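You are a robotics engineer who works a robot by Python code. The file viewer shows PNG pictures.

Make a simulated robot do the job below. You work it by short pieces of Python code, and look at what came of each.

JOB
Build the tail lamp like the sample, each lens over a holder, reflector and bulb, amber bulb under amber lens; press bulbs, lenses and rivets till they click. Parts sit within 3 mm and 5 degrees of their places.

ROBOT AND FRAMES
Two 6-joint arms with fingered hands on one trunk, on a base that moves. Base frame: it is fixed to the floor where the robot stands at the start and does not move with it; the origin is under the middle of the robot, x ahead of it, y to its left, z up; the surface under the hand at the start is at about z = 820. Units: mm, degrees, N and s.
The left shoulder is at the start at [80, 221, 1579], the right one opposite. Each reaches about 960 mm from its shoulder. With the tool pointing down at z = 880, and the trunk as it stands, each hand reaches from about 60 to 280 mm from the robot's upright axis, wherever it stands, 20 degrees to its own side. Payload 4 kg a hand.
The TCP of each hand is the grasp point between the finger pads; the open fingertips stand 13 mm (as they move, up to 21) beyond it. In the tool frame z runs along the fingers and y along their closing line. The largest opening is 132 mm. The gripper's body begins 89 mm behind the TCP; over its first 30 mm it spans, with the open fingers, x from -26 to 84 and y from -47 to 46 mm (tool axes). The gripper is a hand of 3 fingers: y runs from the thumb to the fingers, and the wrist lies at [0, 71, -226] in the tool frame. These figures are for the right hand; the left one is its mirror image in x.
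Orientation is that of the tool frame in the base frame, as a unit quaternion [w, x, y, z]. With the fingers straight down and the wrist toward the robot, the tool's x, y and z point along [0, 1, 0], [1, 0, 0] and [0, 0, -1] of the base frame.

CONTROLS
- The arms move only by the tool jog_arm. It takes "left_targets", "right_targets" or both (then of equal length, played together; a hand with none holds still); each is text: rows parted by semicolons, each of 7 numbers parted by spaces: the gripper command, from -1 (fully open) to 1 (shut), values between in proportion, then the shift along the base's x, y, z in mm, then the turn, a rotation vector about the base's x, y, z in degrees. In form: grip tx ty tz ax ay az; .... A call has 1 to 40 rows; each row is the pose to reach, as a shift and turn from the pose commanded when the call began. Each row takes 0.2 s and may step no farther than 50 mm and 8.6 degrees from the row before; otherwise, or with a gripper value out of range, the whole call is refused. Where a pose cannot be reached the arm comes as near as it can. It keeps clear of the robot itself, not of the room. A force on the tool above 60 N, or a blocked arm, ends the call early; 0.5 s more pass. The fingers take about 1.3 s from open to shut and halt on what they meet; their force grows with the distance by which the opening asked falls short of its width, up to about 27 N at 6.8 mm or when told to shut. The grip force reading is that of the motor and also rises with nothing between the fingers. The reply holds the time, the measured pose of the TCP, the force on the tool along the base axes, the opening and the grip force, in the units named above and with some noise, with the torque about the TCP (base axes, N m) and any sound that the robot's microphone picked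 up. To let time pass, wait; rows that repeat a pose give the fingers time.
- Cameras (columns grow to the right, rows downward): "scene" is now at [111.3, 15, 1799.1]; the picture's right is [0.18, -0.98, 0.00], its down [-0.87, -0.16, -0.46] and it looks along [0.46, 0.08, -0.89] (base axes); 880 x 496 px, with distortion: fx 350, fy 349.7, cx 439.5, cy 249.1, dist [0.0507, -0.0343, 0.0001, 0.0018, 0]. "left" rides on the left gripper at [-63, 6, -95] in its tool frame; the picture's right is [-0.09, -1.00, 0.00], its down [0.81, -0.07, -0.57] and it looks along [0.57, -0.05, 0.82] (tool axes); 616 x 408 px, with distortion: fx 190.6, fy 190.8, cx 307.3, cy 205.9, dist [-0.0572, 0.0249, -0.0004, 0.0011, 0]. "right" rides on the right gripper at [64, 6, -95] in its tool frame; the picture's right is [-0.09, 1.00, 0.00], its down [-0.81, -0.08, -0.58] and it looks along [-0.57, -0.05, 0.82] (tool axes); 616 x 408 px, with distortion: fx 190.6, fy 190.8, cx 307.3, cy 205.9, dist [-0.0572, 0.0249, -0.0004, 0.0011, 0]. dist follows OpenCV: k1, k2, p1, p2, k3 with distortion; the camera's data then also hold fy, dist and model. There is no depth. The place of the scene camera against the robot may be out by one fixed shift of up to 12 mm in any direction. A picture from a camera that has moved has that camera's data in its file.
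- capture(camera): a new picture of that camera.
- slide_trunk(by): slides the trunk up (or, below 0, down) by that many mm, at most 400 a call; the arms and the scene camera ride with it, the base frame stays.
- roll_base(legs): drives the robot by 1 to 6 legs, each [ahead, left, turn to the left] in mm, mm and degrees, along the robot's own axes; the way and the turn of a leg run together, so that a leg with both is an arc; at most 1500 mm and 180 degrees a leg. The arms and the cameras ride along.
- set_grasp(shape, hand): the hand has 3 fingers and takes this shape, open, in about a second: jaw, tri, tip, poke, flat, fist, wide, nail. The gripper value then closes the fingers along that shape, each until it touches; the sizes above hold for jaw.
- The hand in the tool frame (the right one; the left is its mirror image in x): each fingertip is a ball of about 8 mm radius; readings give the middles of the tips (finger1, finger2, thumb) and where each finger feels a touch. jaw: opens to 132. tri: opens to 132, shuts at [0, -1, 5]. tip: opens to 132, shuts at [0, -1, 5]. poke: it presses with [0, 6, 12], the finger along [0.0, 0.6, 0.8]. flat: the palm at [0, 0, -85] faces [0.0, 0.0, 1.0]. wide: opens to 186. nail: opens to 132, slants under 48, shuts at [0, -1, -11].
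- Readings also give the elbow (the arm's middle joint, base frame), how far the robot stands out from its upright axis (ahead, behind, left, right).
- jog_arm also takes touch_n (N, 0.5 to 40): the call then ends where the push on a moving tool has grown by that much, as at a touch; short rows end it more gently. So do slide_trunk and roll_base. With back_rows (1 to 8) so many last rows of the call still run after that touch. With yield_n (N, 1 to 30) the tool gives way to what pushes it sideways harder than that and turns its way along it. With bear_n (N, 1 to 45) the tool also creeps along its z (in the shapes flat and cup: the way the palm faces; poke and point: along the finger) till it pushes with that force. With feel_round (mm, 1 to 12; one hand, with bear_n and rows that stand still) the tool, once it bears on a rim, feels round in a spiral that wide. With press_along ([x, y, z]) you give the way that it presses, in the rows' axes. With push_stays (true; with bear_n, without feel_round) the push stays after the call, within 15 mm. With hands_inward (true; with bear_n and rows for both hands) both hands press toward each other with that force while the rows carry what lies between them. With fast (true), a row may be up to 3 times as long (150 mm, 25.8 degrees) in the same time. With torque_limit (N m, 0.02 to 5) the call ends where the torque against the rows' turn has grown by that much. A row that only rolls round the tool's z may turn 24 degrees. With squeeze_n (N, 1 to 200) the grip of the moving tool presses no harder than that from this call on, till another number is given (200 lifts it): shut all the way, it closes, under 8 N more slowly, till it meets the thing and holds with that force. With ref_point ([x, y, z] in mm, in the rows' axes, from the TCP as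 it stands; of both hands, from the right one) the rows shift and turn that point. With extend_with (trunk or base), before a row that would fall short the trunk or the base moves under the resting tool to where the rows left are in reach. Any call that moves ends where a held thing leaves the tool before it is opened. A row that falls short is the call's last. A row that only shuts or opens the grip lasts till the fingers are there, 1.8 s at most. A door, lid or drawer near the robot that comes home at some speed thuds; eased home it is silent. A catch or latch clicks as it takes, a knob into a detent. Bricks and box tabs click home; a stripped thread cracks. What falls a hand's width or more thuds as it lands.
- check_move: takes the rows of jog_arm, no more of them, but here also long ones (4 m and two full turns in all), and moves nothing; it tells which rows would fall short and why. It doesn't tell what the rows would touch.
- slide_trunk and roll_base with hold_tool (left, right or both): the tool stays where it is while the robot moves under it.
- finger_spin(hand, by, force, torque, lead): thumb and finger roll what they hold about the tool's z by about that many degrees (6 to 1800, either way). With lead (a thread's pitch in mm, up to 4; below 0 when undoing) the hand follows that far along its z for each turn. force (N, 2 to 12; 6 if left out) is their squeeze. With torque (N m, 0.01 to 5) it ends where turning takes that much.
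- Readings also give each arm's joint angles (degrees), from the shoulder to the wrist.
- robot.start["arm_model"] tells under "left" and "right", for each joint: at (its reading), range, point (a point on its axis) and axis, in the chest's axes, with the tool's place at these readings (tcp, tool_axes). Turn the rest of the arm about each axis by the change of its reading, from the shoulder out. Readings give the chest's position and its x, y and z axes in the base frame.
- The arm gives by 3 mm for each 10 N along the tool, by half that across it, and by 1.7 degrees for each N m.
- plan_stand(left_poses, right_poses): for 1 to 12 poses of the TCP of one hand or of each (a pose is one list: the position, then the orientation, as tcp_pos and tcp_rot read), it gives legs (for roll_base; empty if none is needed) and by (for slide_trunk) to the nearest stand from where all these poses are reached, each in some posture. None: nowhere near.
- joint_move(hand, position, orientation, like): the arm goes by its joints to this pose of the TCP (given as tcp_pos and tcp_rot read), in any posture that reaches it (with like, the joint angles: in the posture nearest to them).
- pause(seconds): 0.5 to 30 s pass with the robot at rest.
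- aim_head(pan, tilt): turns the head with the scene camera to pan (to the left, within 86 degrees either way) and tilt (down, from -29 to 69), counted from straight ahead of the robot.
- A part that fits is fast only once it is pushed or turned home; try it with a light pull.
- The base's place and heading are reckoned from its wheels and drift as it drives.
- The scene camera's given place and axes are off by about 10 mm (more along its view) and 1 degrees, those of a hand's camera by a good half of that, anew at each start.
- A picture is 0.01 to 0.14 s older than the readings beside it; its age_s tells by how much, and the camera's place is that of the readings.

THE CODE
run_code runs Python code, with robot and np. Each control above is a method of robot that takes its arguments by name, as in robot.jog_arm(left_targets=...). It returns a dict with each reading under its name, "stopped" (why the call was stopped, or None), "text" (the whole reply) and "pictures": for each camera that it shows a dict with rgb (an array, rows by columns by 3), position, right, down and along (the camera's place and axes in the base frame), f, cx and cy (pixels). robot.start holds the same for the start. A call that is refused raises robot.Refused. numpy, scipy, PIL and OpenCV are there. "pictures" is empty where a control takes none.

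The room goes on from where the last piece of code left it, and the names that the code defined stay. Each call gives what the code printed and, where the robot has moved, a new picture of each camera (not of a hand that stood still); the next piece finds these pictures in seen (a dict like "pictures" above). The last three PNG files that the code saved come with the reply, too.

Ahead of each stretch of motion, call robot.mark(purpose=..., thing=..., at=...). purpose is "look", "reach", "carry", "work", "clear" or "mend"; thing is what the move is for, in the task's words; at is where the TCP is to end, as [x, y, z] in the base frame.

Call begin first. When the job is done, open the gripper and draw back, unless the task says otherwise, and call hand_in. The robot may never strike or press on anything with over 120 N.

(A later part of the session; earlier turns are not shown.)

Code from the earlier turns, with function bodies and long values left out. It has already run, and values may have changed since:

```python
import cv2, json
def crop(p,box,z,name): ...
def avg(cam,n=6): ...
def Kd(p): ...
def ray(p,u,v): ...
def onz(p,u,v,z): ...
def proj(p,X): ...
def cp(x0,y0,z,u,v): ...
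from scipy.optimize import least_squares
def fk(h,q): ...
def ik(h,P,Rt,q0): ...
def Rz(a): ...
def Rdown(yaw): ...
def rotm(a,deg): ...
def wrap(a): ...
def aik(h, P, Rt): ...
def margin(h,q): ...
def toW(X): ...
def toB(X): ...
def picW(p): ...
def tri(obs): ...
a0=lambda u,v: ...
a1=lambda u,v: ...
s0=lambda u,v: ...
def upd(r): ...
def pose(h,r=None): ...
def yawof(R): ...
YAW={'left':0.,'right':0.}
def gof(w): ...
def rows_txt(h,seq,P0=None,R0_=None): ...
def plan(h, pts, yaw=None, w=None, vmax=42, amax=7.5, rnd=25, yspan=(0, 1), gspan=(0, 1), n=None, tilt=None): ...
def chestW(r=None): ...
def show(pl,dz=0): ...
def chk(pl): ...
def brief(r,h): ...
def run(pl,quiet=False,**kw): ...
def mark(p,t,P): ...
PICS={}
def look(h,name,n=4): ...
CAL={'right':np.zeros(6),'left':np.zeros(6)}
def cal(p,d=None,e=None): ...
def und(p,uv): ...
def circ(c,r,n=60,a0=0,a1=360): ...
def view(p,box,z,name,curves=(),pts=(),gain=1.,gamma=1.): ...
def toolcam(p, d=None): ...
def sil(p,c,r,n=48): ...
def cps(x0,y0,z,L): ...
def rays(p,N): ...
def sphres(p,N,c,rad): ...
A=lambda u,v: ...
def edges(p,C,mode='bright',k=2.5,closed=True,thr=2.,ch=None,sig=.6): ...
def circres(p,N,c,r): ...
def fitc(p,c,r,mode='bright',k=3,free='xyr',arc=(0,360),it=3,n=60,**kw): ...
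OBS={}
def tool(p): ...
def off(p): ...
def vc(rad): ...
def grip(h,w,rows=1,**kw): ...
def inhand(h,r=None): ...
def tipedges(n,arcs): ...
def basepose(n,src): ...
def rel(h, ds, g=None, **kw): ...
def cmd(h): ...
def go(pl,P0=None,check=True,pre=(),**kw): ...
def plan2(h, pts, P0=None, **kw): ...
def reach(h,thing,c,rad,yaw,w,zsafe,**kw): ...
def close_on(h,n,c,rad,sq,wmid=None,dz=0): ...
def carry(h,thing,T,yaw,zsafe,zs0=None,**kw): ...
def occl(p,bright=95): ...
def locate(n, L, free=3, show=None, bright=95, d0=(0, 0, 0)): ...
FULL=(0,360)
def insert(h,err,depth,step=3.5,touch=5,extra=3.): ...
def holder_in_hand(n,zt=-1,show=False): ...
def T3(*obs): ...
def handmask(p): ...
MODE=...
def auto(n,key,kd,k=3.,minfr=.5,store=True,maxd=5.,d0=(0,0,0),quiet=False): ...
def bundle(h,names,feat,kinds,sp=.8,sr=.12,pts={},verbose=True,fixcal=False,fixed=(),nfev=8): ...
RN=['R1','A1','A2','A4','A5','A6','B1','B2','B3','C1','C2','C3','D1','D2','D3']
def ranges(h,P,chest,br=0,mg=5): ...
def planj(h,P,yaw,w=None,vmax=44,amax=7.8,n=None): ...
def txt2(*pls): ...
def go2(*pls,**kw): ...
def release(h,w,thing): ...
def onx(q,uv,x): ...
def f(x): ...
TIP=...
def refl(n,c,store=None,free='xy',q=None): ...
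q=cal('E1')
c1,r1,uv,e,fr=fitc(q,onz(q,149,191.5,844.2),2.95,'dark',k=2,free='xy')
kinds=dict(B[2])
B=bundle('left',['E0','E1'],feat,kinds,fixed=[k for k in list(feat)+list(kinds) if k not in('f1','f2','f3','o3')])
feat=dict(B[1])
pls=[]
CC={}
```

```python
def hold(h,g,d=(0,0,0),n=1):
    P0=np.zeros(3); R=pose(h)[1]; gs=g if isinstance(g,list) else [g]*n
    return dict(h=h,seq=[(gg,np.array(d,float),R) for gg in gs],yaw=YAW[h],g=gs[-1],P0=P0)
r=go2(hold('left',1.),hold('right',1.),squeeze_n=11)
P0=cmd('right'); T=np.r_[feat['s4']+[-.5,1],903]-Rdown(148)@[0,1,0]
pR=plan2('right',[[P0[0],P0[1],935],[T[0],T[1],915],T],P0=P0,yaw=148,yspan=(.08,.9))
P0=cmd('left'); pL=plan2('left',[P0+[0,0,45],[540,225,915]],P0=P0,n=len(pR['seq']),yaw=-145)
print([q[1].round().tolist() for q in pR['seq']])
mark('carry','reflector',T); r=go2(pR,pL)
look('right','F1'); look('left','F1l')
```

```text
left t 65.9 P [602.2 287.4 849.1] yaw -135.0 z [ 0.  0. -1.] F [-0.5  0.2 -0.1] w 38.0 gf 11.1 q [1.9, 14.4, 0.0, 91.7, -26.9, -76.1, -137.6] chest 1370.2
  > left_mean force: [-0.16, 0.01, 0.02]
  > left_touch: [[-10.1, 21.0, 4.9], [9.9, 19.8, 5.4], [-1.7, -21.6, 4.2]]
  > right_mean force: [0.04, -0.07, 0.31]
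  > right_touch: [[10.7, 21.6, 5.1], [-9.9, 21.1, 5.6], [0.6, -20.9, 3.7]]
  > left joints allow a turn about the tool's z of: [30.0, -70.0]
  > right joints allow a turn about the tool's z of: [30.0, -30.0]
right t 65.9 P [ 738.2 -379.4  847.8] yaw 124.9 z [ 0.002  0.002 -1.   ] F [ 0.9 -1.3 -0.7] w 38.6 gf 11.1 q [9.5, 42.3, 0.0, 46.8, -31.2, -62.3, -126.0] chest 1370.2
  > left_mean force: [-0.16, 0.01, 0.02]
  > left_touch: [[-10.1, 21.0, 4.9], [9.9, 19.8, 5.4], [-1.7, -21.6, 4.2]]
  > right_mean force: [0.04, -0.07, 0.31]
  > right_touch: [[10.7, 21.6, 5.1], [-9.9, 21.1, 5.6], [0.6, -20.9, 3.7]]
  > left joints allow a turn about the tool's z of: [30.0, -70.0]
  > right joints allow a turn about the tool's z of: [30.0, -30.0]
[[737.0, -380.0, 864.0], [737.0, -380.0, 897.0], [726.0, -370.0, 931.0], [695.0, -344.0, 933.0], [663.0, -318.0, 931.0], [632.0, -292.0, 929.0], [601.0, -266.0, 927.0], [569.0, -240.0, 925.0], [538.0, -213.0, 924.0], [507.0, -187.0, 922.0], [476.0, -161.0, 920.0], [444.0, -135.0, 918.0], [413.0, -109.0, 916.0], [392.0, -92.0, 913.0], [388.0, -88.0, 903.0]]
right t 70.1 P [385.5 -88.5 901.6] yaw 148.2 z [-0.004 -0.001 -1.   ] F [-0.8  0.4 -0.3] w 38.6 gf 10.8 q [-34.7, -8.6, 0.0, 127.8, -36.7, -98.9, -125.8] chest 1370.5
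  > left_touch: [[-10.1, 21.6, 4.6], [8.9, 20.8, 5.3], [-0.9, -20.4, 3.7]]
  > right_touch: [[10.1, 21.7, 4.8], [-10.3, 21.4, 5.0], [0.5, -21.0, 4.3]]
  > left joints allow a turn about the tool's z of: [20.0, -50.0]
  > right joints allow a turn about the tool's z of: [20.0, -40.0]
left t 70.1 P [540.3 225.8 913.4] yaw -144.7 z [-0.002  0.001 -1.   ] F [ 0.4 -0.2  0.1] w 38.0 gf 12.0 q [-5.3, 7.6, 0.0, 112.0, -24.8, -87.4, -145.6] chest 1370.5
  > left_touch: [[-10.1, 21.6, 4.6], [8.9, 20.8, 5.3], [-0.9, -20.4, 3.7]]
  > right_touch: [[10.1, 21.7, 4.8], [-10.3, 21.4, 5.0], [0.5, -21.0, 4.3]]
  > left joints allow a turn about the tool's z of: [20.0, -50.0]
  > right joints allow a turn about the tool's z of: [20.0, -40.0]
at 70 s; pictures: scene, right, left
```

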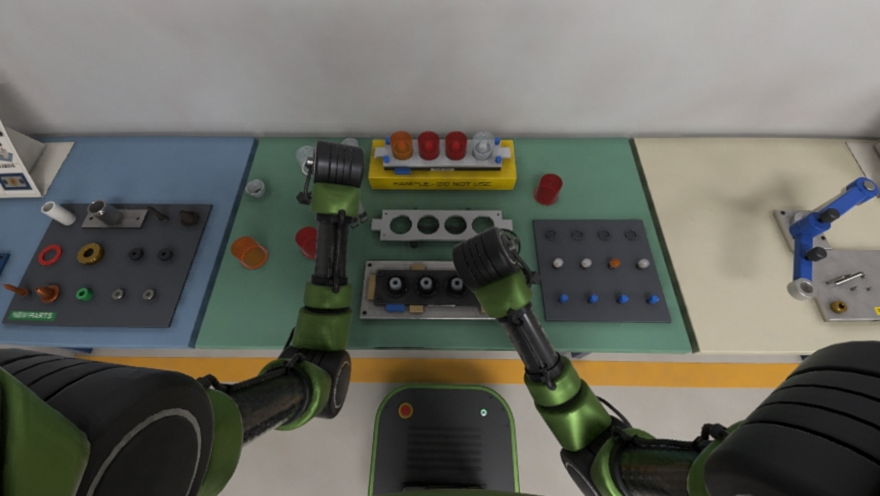

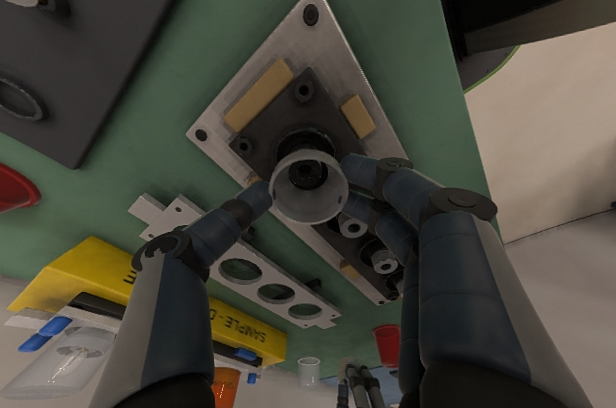

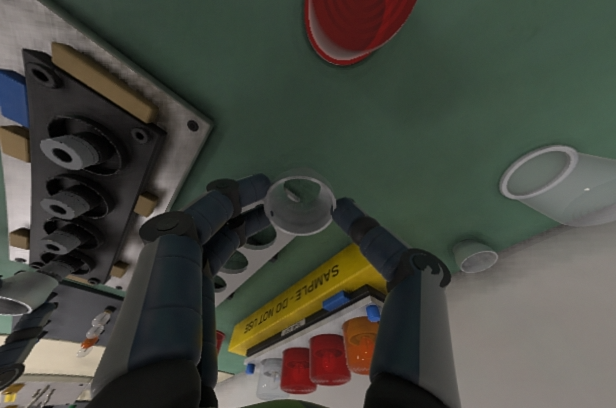

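```python
def locate2(n,L,show=None,name='b.png',d0=(0,0,0),ks=(4,2.5,1.5),mask=None,gain=2.,rot=False):
    q=cal(n); m=handmask(q) if mask is None else (handmask(q)|mask); d=np.array(d0,float)
    for k in ks:
        ob=[]
        for key,kd,*arc in L:
            arc=arc[0] if arc else FULL
            c=np.r_[feat[key][:2],kinds[kd][0]]; rr=kinds[kd][1]
            uv=edges(q,circ(c+d,rr,48 if rr>5 else 24,*arc),MODE[kd][0],k,closed=arc==FULL,thr=2.5,ch=MODE[kd][1],sig=.9)
            uv=uv[~m[np.round(uv[:,1]).astype(int).clip(0,407),np.round(uv[:,0]).astype(int).clip(0,615)]]
            if len(uv)>2: ob.append((c,rr,und(q,uv),uv,key+kd))
        o=least_squares(lambda x:np.r_[np.concatenate([circres(q,N,c+x,rr) for c,rr,N,*_ in ob]),x[2]*.6],d,loss='cauchy',f_scale=.4); d=o.x
    print('shift',d.round(2),'n',len(o.fun),'in',round(float(np.mean(np.abs(o.fun)<.7)),2))
    for c,rr,N,uv,nm in ob:
        o1=least_squares(lambda x:np.r_[circres(q,N,c+d+[x[0],x[1],0],rr),x*.3],[0,0],loss='cauchy',f_scale=.4); print('  ',nm,o1.x.round(1),len(N),end='')
    print()
    if show: view(q,show,1100/max(show[2]-show[0],show[3]-show[1]),name,[circ(c+d,rr) for c,rr,*_ in ob],[o_[3] for o_ in ob],gain=gain)
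    return d
def partmask(n,circles):
    q=toolcam(n); m=np.zeros((408,616),np.uint8)
    pts=np.concatenate([proj(q,circ(c,r+1)) for c,r in circles]); cv2.fillConvexPoly(m,cv2.convexHull(pts.astype(np.int32)),1); return m>0
for n in ['E2r','E2']:
    q=cal(n); c=CC[PICS[n]['h']]; print(n,fitc(q,[*c[:2],822],13.4,'dark',k=2.5,ch=[1,0,0],free='zr',arc=(-40,110) if n=='E2r' else (-120,30))[:2])
def refl_in_hand(n,zt=-1.,show=True,dark=True):
    q=toolcam(n); sg=1 if PICS[n]['h']=='right' else -1
    a,ra,uv,e,fr=fitc(q,[0,.8,zt],21.4,'ridge',k=4,ch=[1,0,0],free='xy',sig=1.3)
    a2,ra2,uv,e,fr=fitc(q,a,21.4,'ridge',k=1.5,ch=[1,0,0],free='xy',sig=1.0)
    b,rb,uv2,e2,fr2=fitc(q,a2+[0,0,27],13.4,'any',k=2.5,free='xy',arc=(90,270) if sg>0 else (-90,90),n=40)
    print('rim',a2.round(2),e,fr,'bore',b.round(2),e2,fr2)
    if show: view(q,(255,135,360,245),10,'a.png',[circ(a2,ra2),circ(b,rb)],[uv,uv2],gain=2)
    return a2,b
top,end=refl_in_hand('F1',-.8)
d=locate2('F1',[('s4','so',(150,330)),('o1','bo'),('o2','bo'),('s3','hs'),('s2','hs')],show=(220,60,420,280),mask=partmask('F1',[(top,22.5),(end,15.5)]))
P,R=tool('F1'); err=P+R@end-d-np.r_[feat['s4'],871.7]; print('err',err)
```

```text
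E2r (array([ 738.89890517, -379.16919037,  820.1416103 ]), np.float64(14.1486013583986))
E2 (array([598.07328445, 289.33925709, 822.59303776]), np.float64(13.389529181616952))
rim [ 1.18  1.43 -0.8 ] 0.23 0.62 bore [ 0.65  0.94 26.2 ] 0.27 0.95
shift [-0.6   0.34  1.12] n 116 in 0.93
   s4so [-0.1  0. ] 35   o1bo [ 0.  -0.2] 24   o2bo [-0.   0.3] 24   s3hs [-0.  -0.3] 13   s2hs [ 0.8 -0.3] 19
err [-1.75237015  1.26402787  3.59523511]
at 70 s; pictures: a.png, b.png
```

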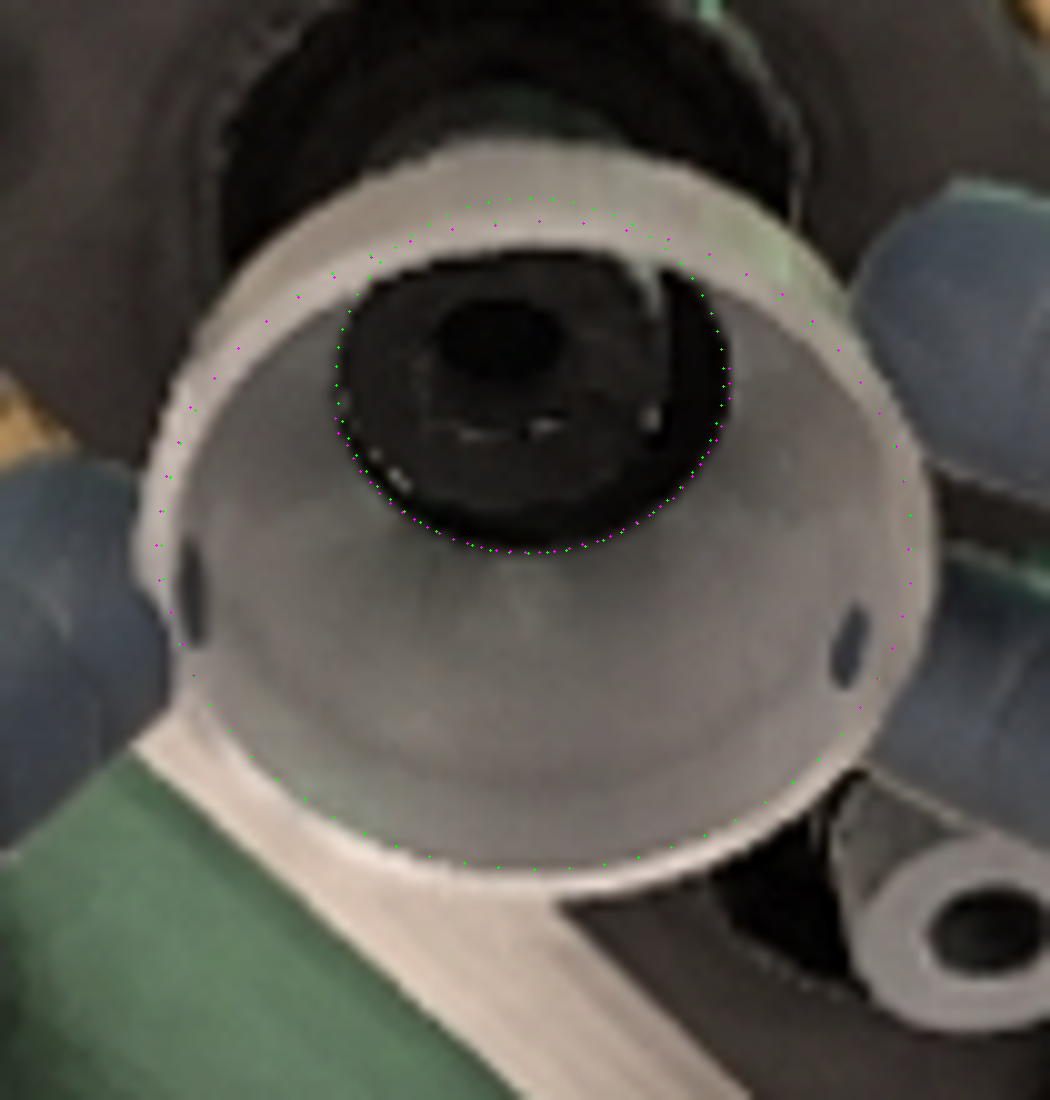

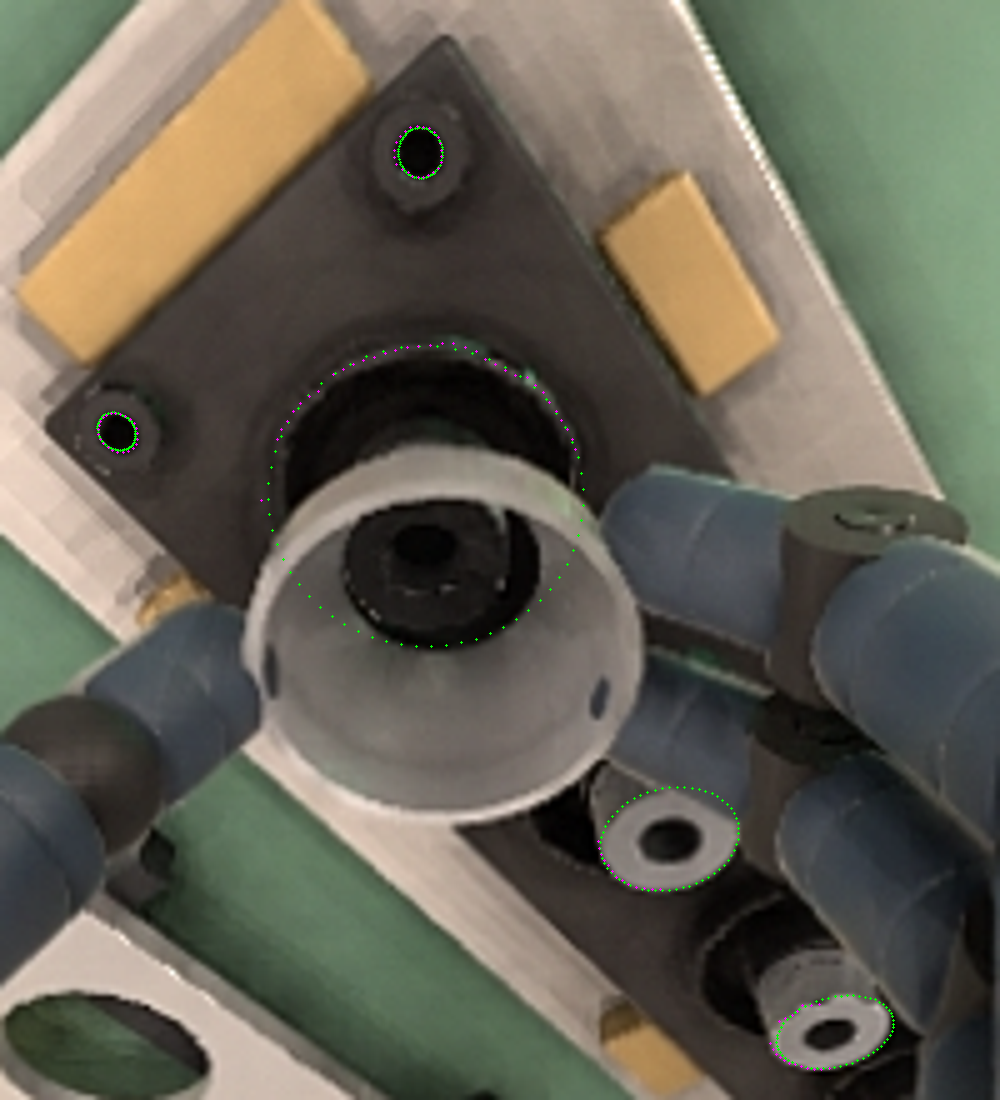

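```python
r=insert('right',[-1.6,1.45,3],26,touch=4,step=4)
p=look('right','F2'); print(tool('F2')[0]); top,end=refl_in_hand('F2',-.8)
d=locate2('F2',[('o1','bo'),('o2','bo'),('s3','hs'),('s2','hs')],show=(200,60,420,300),mask=partmask('F2',[(top,22.5),(end,15.5)]))
P,R=tool('F2'); print(P+R@end-d-np.r_[feat['s4'],0],P+R@top-d-np.r_[feat['s4'],0])
```

```text
right t 72.2 P [389.4 -88.1 881.9] yaw 148.2 z [-0.006 -0.002 -1.   ] F [-0.8 -0.6  1.1] w 38.6 gf 10.8 q [-34.1, -9.4, 0.0, 125.1, -36.2, -95.8, -124.2] chest 1370.4
  > left_touch: [[-10.2, 21.5, 4.2], [10.0, 20.9, 4.8], [-1.0, -21.0, 4.2]]
  > right_touch: [[10.5, 21.9, 4.9], [-10.1, 21.3, 4.7], [1.2, -21.0, 4.3]]
  > right joints allow a turn about the tool's z of: [30.0, -40.0]
  > stopped in row 8 (right hand): the force on the tool changed by as much as was asked; the commanded pose now lies on the row's line, as far along as the tool got
  STOPPED stopped in row 8 (right hand): the force on the tool changed by as much as was asked; the commanded pose now lies on the row's line, as far along as the tool got
[390.38044776 -88.07286987 882.49807881]
rim [ 1.29  1.15 -0.8 ] 0.27 0.53 bore [ 0.95  0.77 26.2 ] 0.29 0.45
shift [-0.2  -0.03  0.33] n 78 in 0.91
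   o1bo [-0.  -0.1] 24   o2bo [0.1 0.1] 24   s3hs [-0. -0.] 22   s2hs [ 0.8 -0.6] 7
[ 1.80865916e+00 -2.98302314e-01  8.55975756e+02] [ 1.43796207e+00 -3.23803558e-01  8.82977997e+02]
at 72 s; pictures: scene, right, a.png, b.png
```

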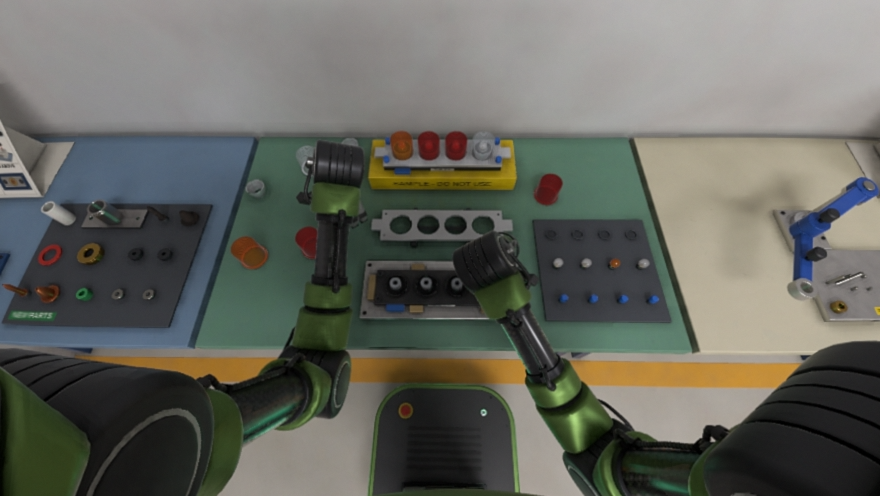

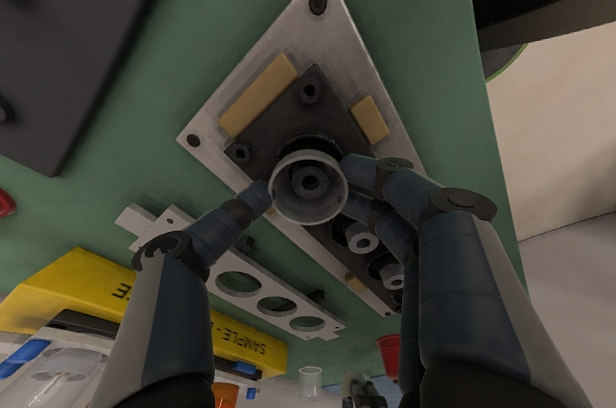

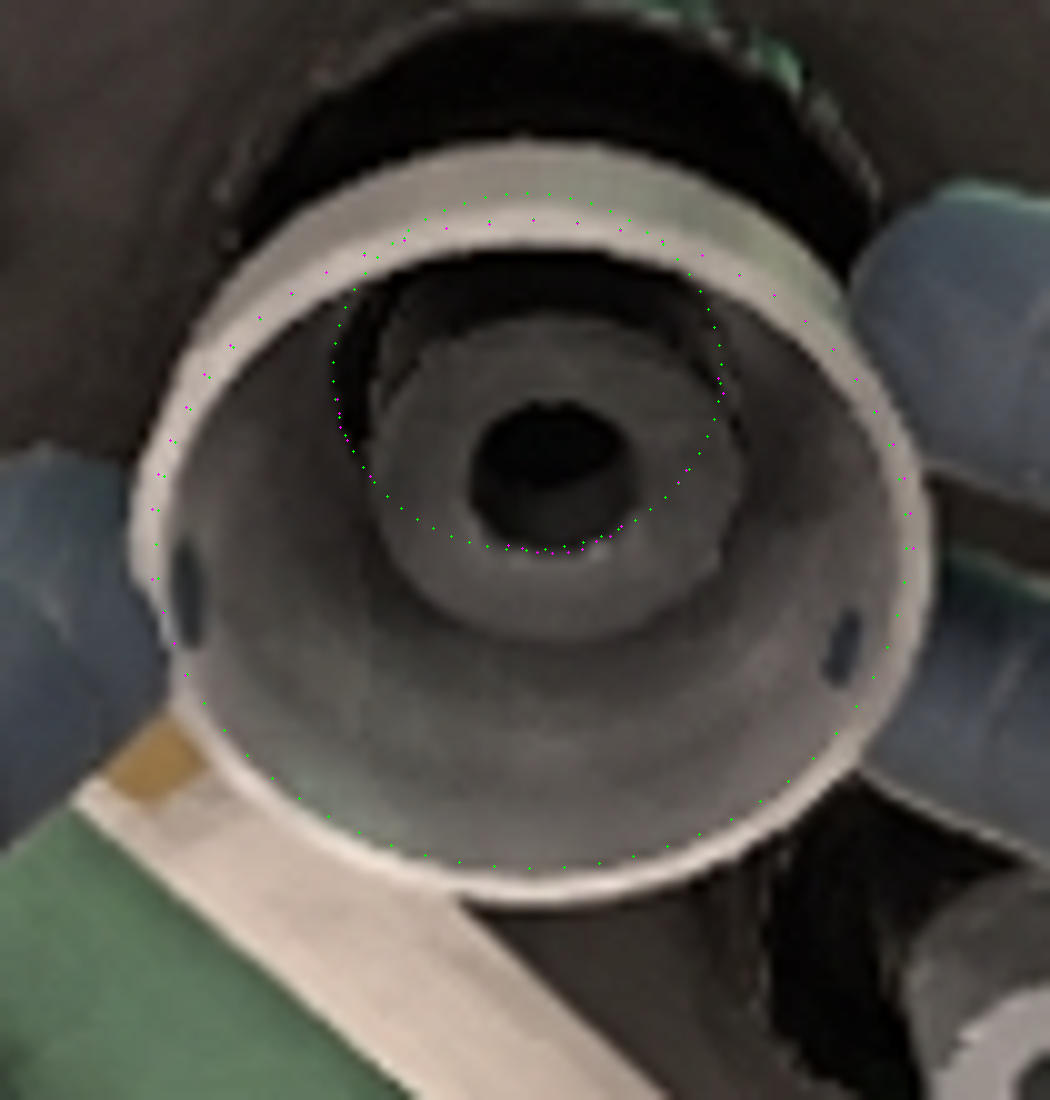

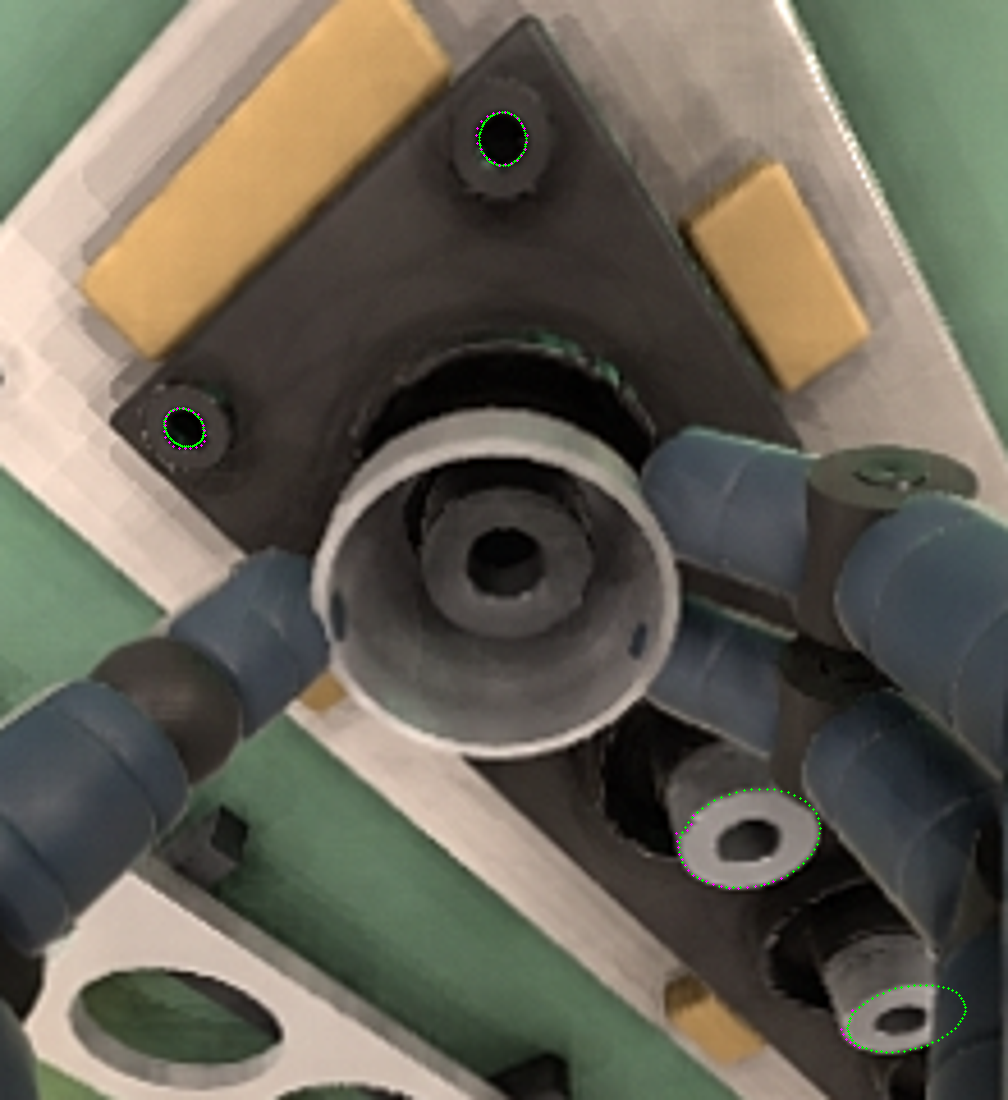

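```python
print(cmd('right'),tool('F2')[0]-d)
mark('carry','reflector',pose('right')[0]+[-1.8,0,-8])
c=np.array([-1.7,.1,0])
r=rel('right',[c+[0,0,.3],c+[0,0,-1],c+[0,0,-3],c+[0,0,-6],c+[0,0,-9],c+[0,0,-12],c+[0,0,-14]],touch_n=5)
p=look('right','F3'); print(tool('F3')[0]); top,_=refl_in_hand('F3',-.8)
d=locate2('F3',[('o1','bo'),('o2','bo'),('s3','hs')],mask=partmask('F3',[(top,22.5),(end,15.5)]))
P,R=tool('F3'); print(P+R@top-d-np.r_[feat['s4'],0], cmd('right'),P-d)
```

```text
[389.39046357 -88.68582777 882.82090953] [390.57693629 -88.0409844  882.16886678]
right t 74.6 P [387.6 -88.1 870.6] yaw 148.2 z [-0.004 -0.001 -1.   ] F [1.5 3.4 1.8] w 38.4 gf 10.9 q [-34.2, -10.2, 0.0, 123.7, -36.1, -94.0, -122.8] chest 1370.5
  > left_touch: [[-9.4, 21.7, 5.3], [10.7, 20.0, 5.3], [-0.8, -21.8, 3.8]]
  > right_touch: [[10.0, 22.7, 4.8], [-9.9, 19.9, 4.9], [0.8, -21.2, 3.7]]
  > right joints allow a turn about the tool's z of: [30.0, -40.0]
  > stopped in row 7 (right hand): the force on the tool changed by as much as was asked; the commanded pose now lies on the row's line, as far along as the tool got
  STOPPED stopped in row 7 (right hand): the force on the tool changed by as much as was asked; the commanded pose now lies on the row's line, as far along as the tool got
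[390.18955677 -88.29268449 870.71466965]
rim [-0.91  1.04 -0.8 ] 0.24 0.48 bore [-1.88  0.48 26.2 ] 0.3 0.38
shift [ 0.62 -0.31  0.22] n 79 in 0.92
   o1bo [ 0.1 -0.1] 24   o2bo [-0.  0.] 24   s3hs [-0.  0.] 30
[  1.69566224   1.54565409 871.29196293] [387.62804778 -88.5735185  870.4991446 ] [389.57414964 -87.98132882 870.49312171]
at 75 s; pictures: scene, right, a.png
```

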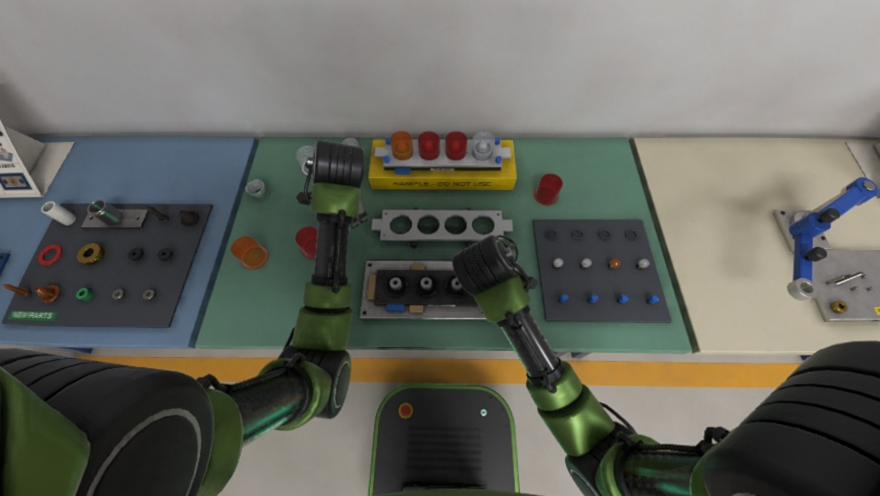

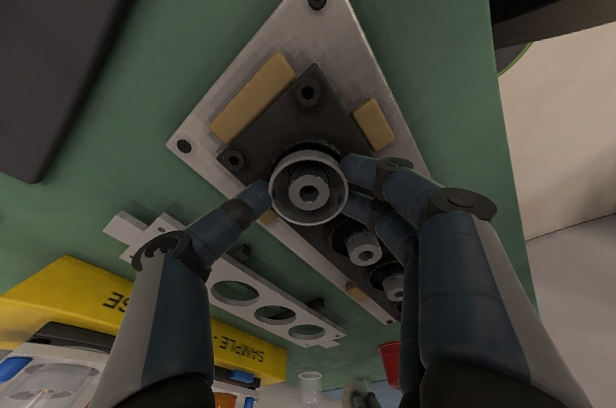

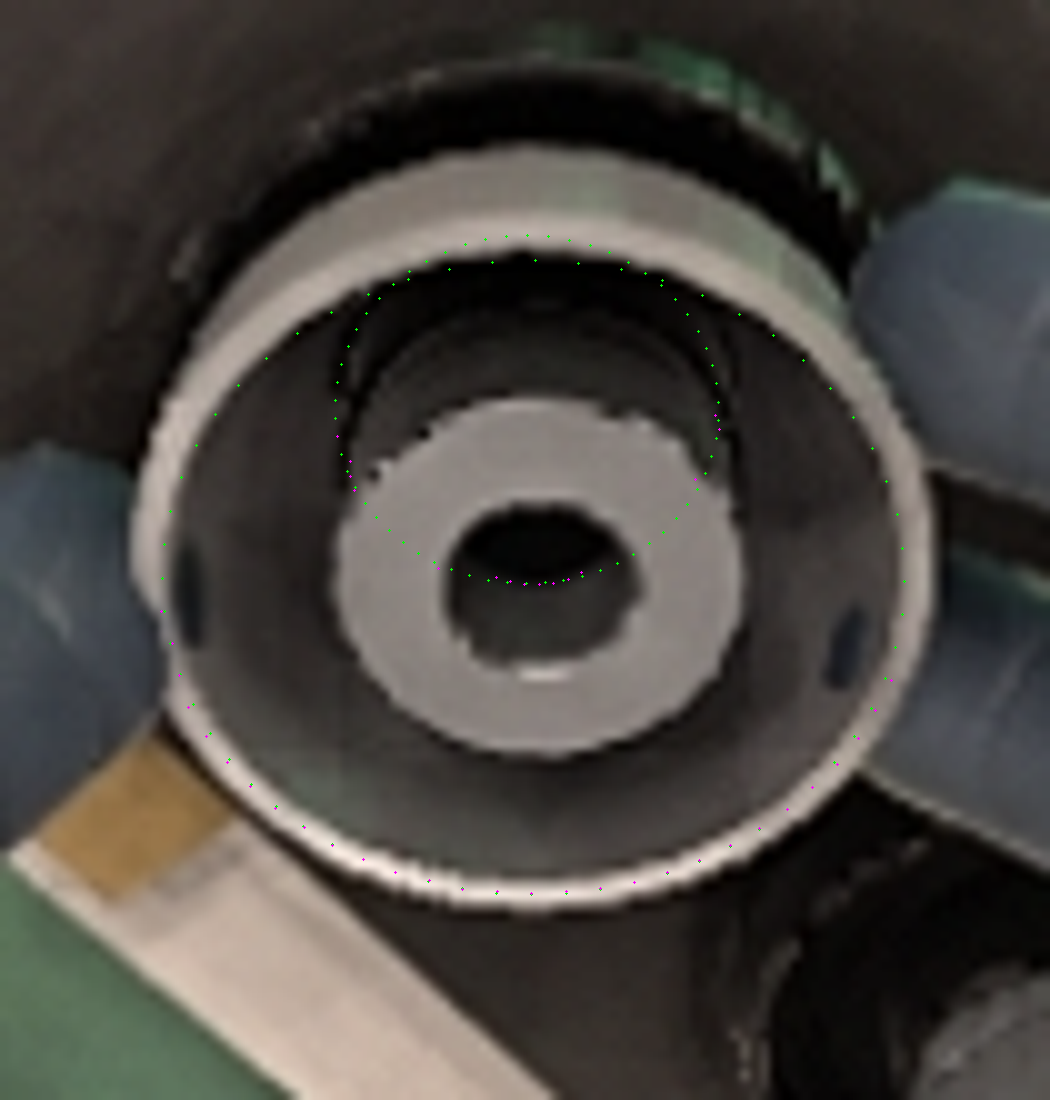

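```python
def slow(pl,hs=(6,3,1,0)):
    # ease down the last millimetres (the plan must end hs[0]+4 above the goal)
    g,P,R=pl['seq'][-1]; pl['seq']+= [(g,P-[0,0,hs[0]+4-z],R) for z in hs]; return pl
feat.update(b1=np.array([448.8,-254.]),b2=np.array([449.6,-317.8]),b3=np.array([450.4,-381.5]),b4=np.array([451.2,-445.3]))
release('right',58,'reflector')
P0=cmd('right'); TR=np.r_[feat['b3'],905]
pR=plan2('right',[P0+[0,0,42],TR],P0=P0,yaw=110,w=38,yspan=(.12,1),gspan=(.2,.9))
P0=cmd('left'); T=np.r_[feat['s3'],903]-Rdown(-160)@[0,1,0]
pL=slow(plan2('left',[T+[0,0,10]],P0=P0,yaw=-160,n=len(pR['seq'])))
print(len(pR['seq']),len(pL['seq']))
mark('carry','reflector',T); r=go2(pR,pL)
look('left','G1'); look('right','G1r'); print(cmd('left'),tool('G1')[0])
```

```text
right t 76.0 P [387.7 -90.6 869.8] yaw 148.2 z [-0.004 -0.001 -1.   ] F [0.1 0.1 0.6] w 57.2 gf 0.0 q [-34.2, -10.3, 0.0, 123.7, -36.2, -94.0, -122.7] chest 1370.5
  > left_mean force: [-0.04, 0.1, -0.28]
  > left_touch: [[-10.6, 20.8, 5.4], [9.9, 20.0, 5.5], [-0.7, -21.9, 3.9]]
  > right_mean force: [-0.34, 0.78, 0.96]
  > right joints allow a turn about the tool's z of: [30.0, -40.0]
10 14
right t 80.1 P [ 449.9 -381.3  906.1] yaw 109.9 z [-0.004  0.    -1.   ] F [ 0.  -0.8 -0.5] w 38.8 gf 0.0 q [15.2, 0.5, 0.0, 119.2, -31.9, -93.4, -134.6] chest 1370.6
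  > left_touch: [[-10.4, 21.4, 5.6], [9.1, 21.1, 4.9], [-0.7, -20.7, 3.6]]
  > left joints allow a turn about the tool's z of: [50.0, -20.0]
  > right joints allow a turn about the tool's z of: [40.0, -40.0]
left t 80.1 P [387.7 -22.1 902.8] yaw -159.7 z [-0.004 -0.001 -1.   ] F [ 0.8  0.2 -0.3] w 38.4 gf 11.1 q [-47.7, 0.6, 0.0, 118.6, -36.9, -99.3, -124.9] chest 1370.6
  > left_touch: [[-10.4, 21.4, 5.6], [9.1, 21.1, 4.9], [-0.7, -20.7, 3.6]]
  > left joints allow a turn about the tool's z of: [50.0, -20.0]
  > right joints allow a turn about the tool's z of: [40.0, -40.0]
[387.77014699 -20.2625109  903.42895965] [387.79611148 -20.87582373 902.40139662]
at 80 s; pictures: scene, right, left
```

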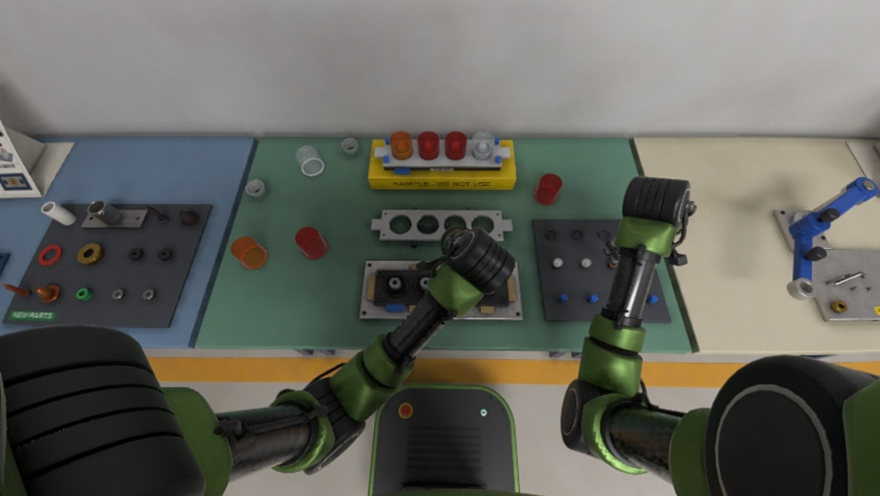

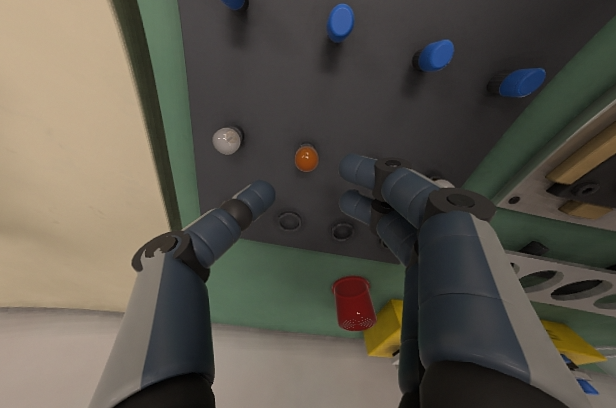

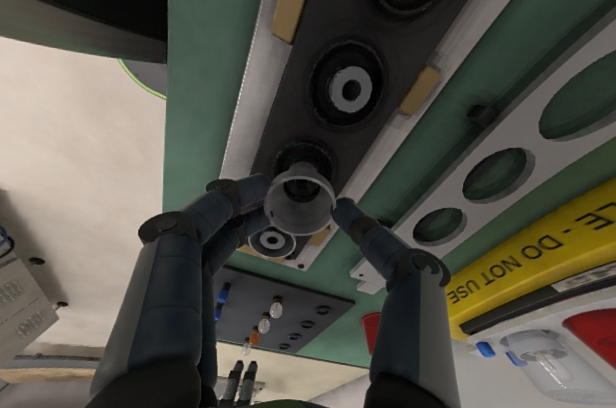

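```python
for n in ['F1l','G1','E2']:
    for k in ['s1','s2','s3']:
        if not(n=='G1' and k=='s3'): auto(n,k,'hs',minfr=.7)
        if n=='G1' and k=='s2': auto(n,k,'so',minfr=.5)
    for k in ['f2','f3']: auto(n,k,'fi',k=3,minfr=.7,maxd=8)
    for k in ['z1','z2','z3','z4']: auto(n,k,'bz',minfr=.6,maxd=7)
    for k in ['k1','k2','k3','k4']: auto(n,k,'bh',minfr=.85,maxd=7)
    for k in ['o3','o4']: auto(n,k,'bo',minfr=.85)
OBS.pop(('E0','o1','bo'),None); refl('E2',CC['left'],'f1')
B=bundle('left',['E0','E1','E2','F1l','G1'],feat,kinds,sp=1.,fixed=[k for k in list(feat)+list(kinds) if k not in('f1','f2','f3','o3')])
CAL['left']=B[0].copy(); feat=dict(B[1])
def refl_in_hand(n,zt=-.8,show=True):
    q=toolcam(n); sg=1 if PICS[n]['h']=='right' else -1
    a,ra,uv,e,fr=fitc(q,[0,.8,zt],20.5,'dark',k=3,ch=[1,0,0],free='xyr')
    b,rb,uv2,e2,fr2=fitc(q,a+[0,0,27.3],13.5,'any',k=2.5,free='xy',arc=(90,270) if sg>0 else (-90,90),n=40)
    print('rim',a.round(2),round(ra,2),e,fr,'bore',b.round(2),e2,fr2)
    if show: view(q,(250,135,360,245),9,'a.png',[circ(a,ra),circ(b,rb)],[uv,uv2],gain=2)
    return a,b
for n in ['F1','F2','F3','F1l']: refl_in_hand(n,show=False)
top,end=refl_in_hand('G1')
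d=locate2('G1',[('s3','so',(20,170)),('s2','so'),('s2','hs')],show=(230,20,420,270),mask=partmask('G1',[(top,22.5),(end,15.5)]))
P,R=tool('G1'); err=P+R@end-d-np.r_[feat['s3'],871.7]; print('err',err,'true-cmd',P-d-cmd('left'))
```

```text
F1l s1 hs [0.1 1.8] 0.96 | F1l s2 hs [0.  0.7] 0.96 | F1l o3 bo [0.7 2.9] 1.0 | F1l o4 bo [0.5 2.2] 1.0 | G1 s2 hs [-0.4 -0. ] 0.79 | G1 z2 bz [-3.7  0.2] 0.96 | G1 z3 bz [-2.5  0.8] 0.62 | G1 k1 bh [-0.8  0.3] 1.0 | E2 [597.93 289.47 849.  ] 0.25 1.0 inner [598.07 289.34 849.  ] 20.48 0.11 1.0
cost 122.1 cal [ 4.15 -5.69 -4.79 -0.56 -0.24 -0.71  7.8 ] rms [0.69, 0.51, 1.14]
{'f1': [598.4, 285.3], 'f2': [649.1, 498.0], 'o3': [355.6, 153.7]}
{}
{'E0': [-0.11, 0.01, 0.05, 0.06, 0.16, -0.02], 'E1': [0.1, -0.18, 0.09, -0.39, -0.03, 0.11], 'E2': [0.09, -0.87, 0.06, -0.91, 0.01, -0.35], 'F1l': [-0.07, -0.24, 0.03, -0.05, 0.1, 0.14], 'G1': [-0.12, 0.1, 0.19, 0.33, -0.37, -0.08]}
rim [ 0.27  1.37 -0.8 ] 20.97 0.19 0.88 bore [ 0.58  0.94 26.5 ] 0.25 0.98
rim [ 0.26  1.03 -0.8 ] 21.11 0.16 0.95 bore [ 1.    0.78 26.5 ] 0.32 0.48
rim [-0.1   1.11 -0.8 ] 21.16 0.15 1.0 bore [-1.95  0.49 26.5 ] 0.31 0.4
rim [-0.56  1.38 -0.8 ] 20.71 0.25 0.77 bore [ 0.17  0.92 26.5 ] 0.23 0.85
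rim [-0.41  1.41 -0.8 ] 20.76 0.23 0.78 bore [ 0.15  1.19 26.5 ] 0.15 1.0
shift [ 0.1  -0.77 -2.45] n 114 in 0.89
   s3so [0.3 0. ] 31   s2so [-0.2 -0.4] 38   s2hs [0.  0.1] 44
err [-0.3165836  -0.52090519  6.6583879 ] true-cmd [-0.07830468  0.16097192  1.42375524]
at 80 s; pictures: scene, a.png, b.png
```

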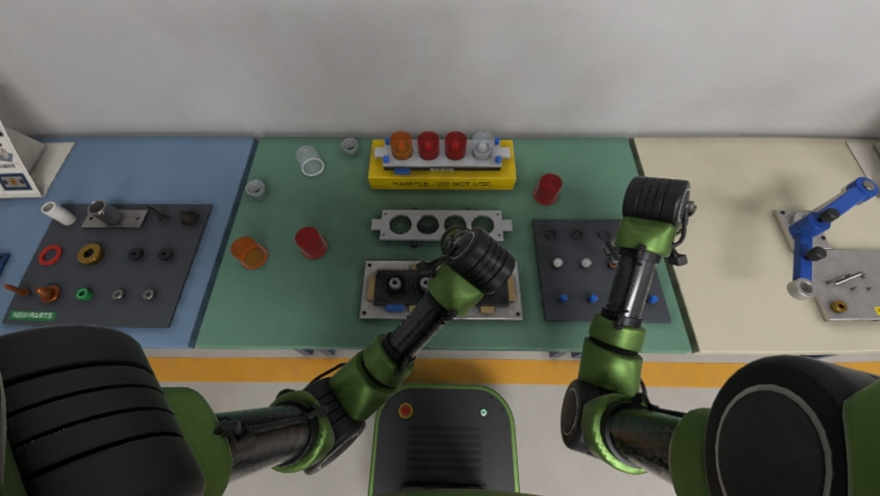

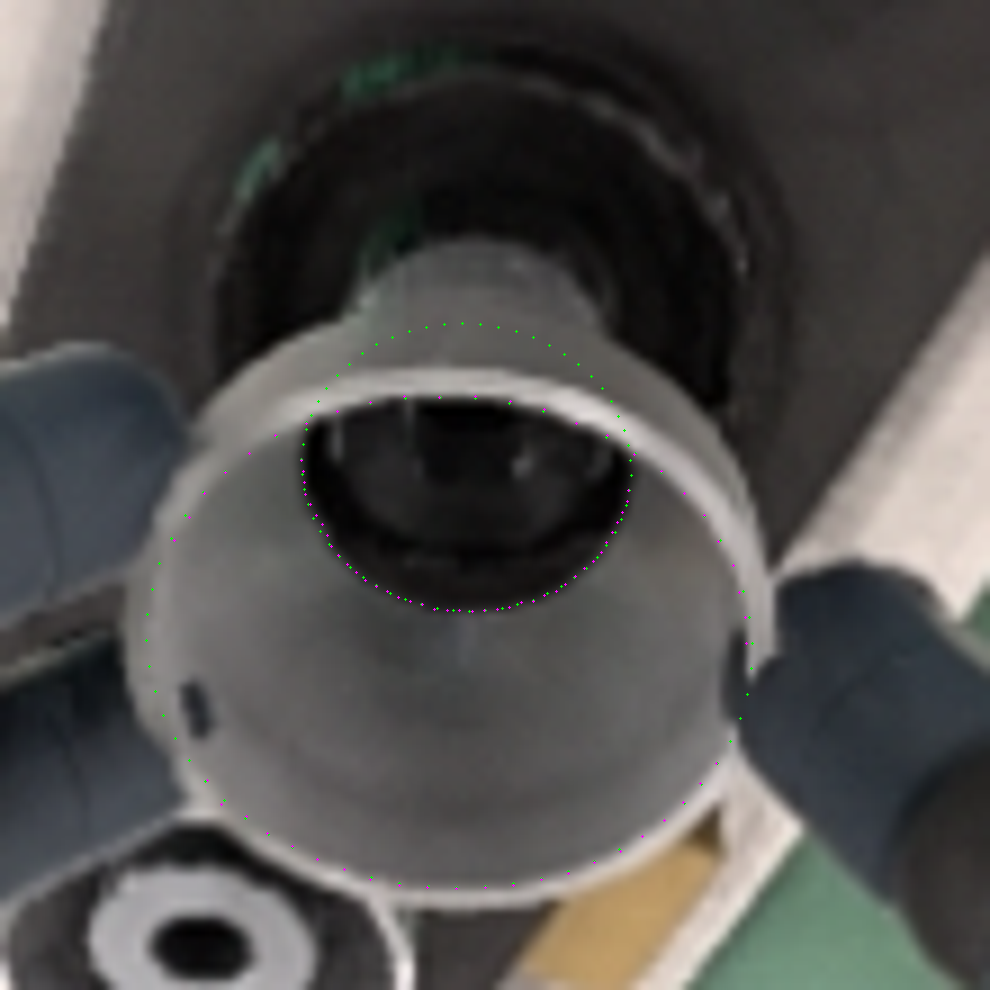

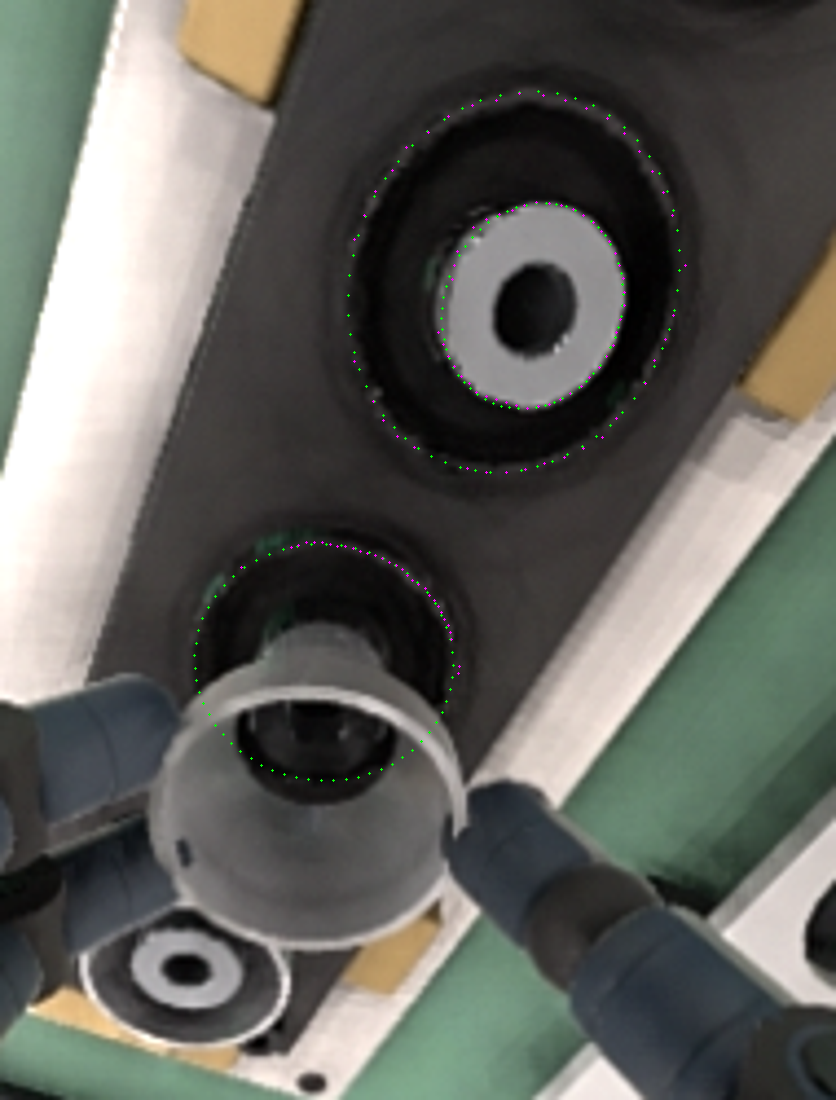

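```python
r=insert('left',[-.2,-.45,5.5],27.3,touch=5,step=4.5)
p=look('left','G2'); top,_=refl_in_hand('G2')
d=locate2('G2',[('s3','so',(40,150)),('s2','so'),('s2','hs')],mask=partmask('G2',[(top,22.5),(end,15.5)]))
P,R=tool('G2'); print(P+R@top-d-np.r_[feat['s3'],0], P-d-cmd('left'))
```

```text
left t 82.7 P [387.1 -20.6 871.1] yaw -159.7 z [-0.006 -0.003 -1.   ] F [0.7 0.1 0.2] w 38.9 gf 11.1 q [-47.6, -1.2, 0.0, 115.0, -36.4, -94.9, -121.8] chest 1370.6
  > left_touch: [[-11.2, 22.2, 4.8], [9.4, 21.2, 5.5], [-1.0, -21.3, 2.2]]
  > left joints allow a turn about the tool's z of: [50.0, -30.0]
  > stopped in row 9 (left hand): the force on the tool changed by as much as was asked; the commanded pose now lies on the row's line, as far along as the tool got
  STOPPED stopped in row 9 (left hand): the force on the tool changed by as much as was asked; the commanded pose now lies on the row's line, as far along as the tool got
rim [-0.28  1.44 -0.8 ] 20.64 0.15 0.97 bore [-1.33  1.52 26.5 ] 0.34 0.35
shift [ 0.21  0.91 -2.  ] n 116 in 0.79
   s3so [0.3 0.1] 36   s2so [-0.2 -0.4] 38   s2hs [0.  0.1] 41
[-3.94337528e-01  1.94093022e-01  8.74890587e+02] [ 0.06048918 -0.12160548  3.37197811]
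at 83 s; pictures: scene, left, a.png
```

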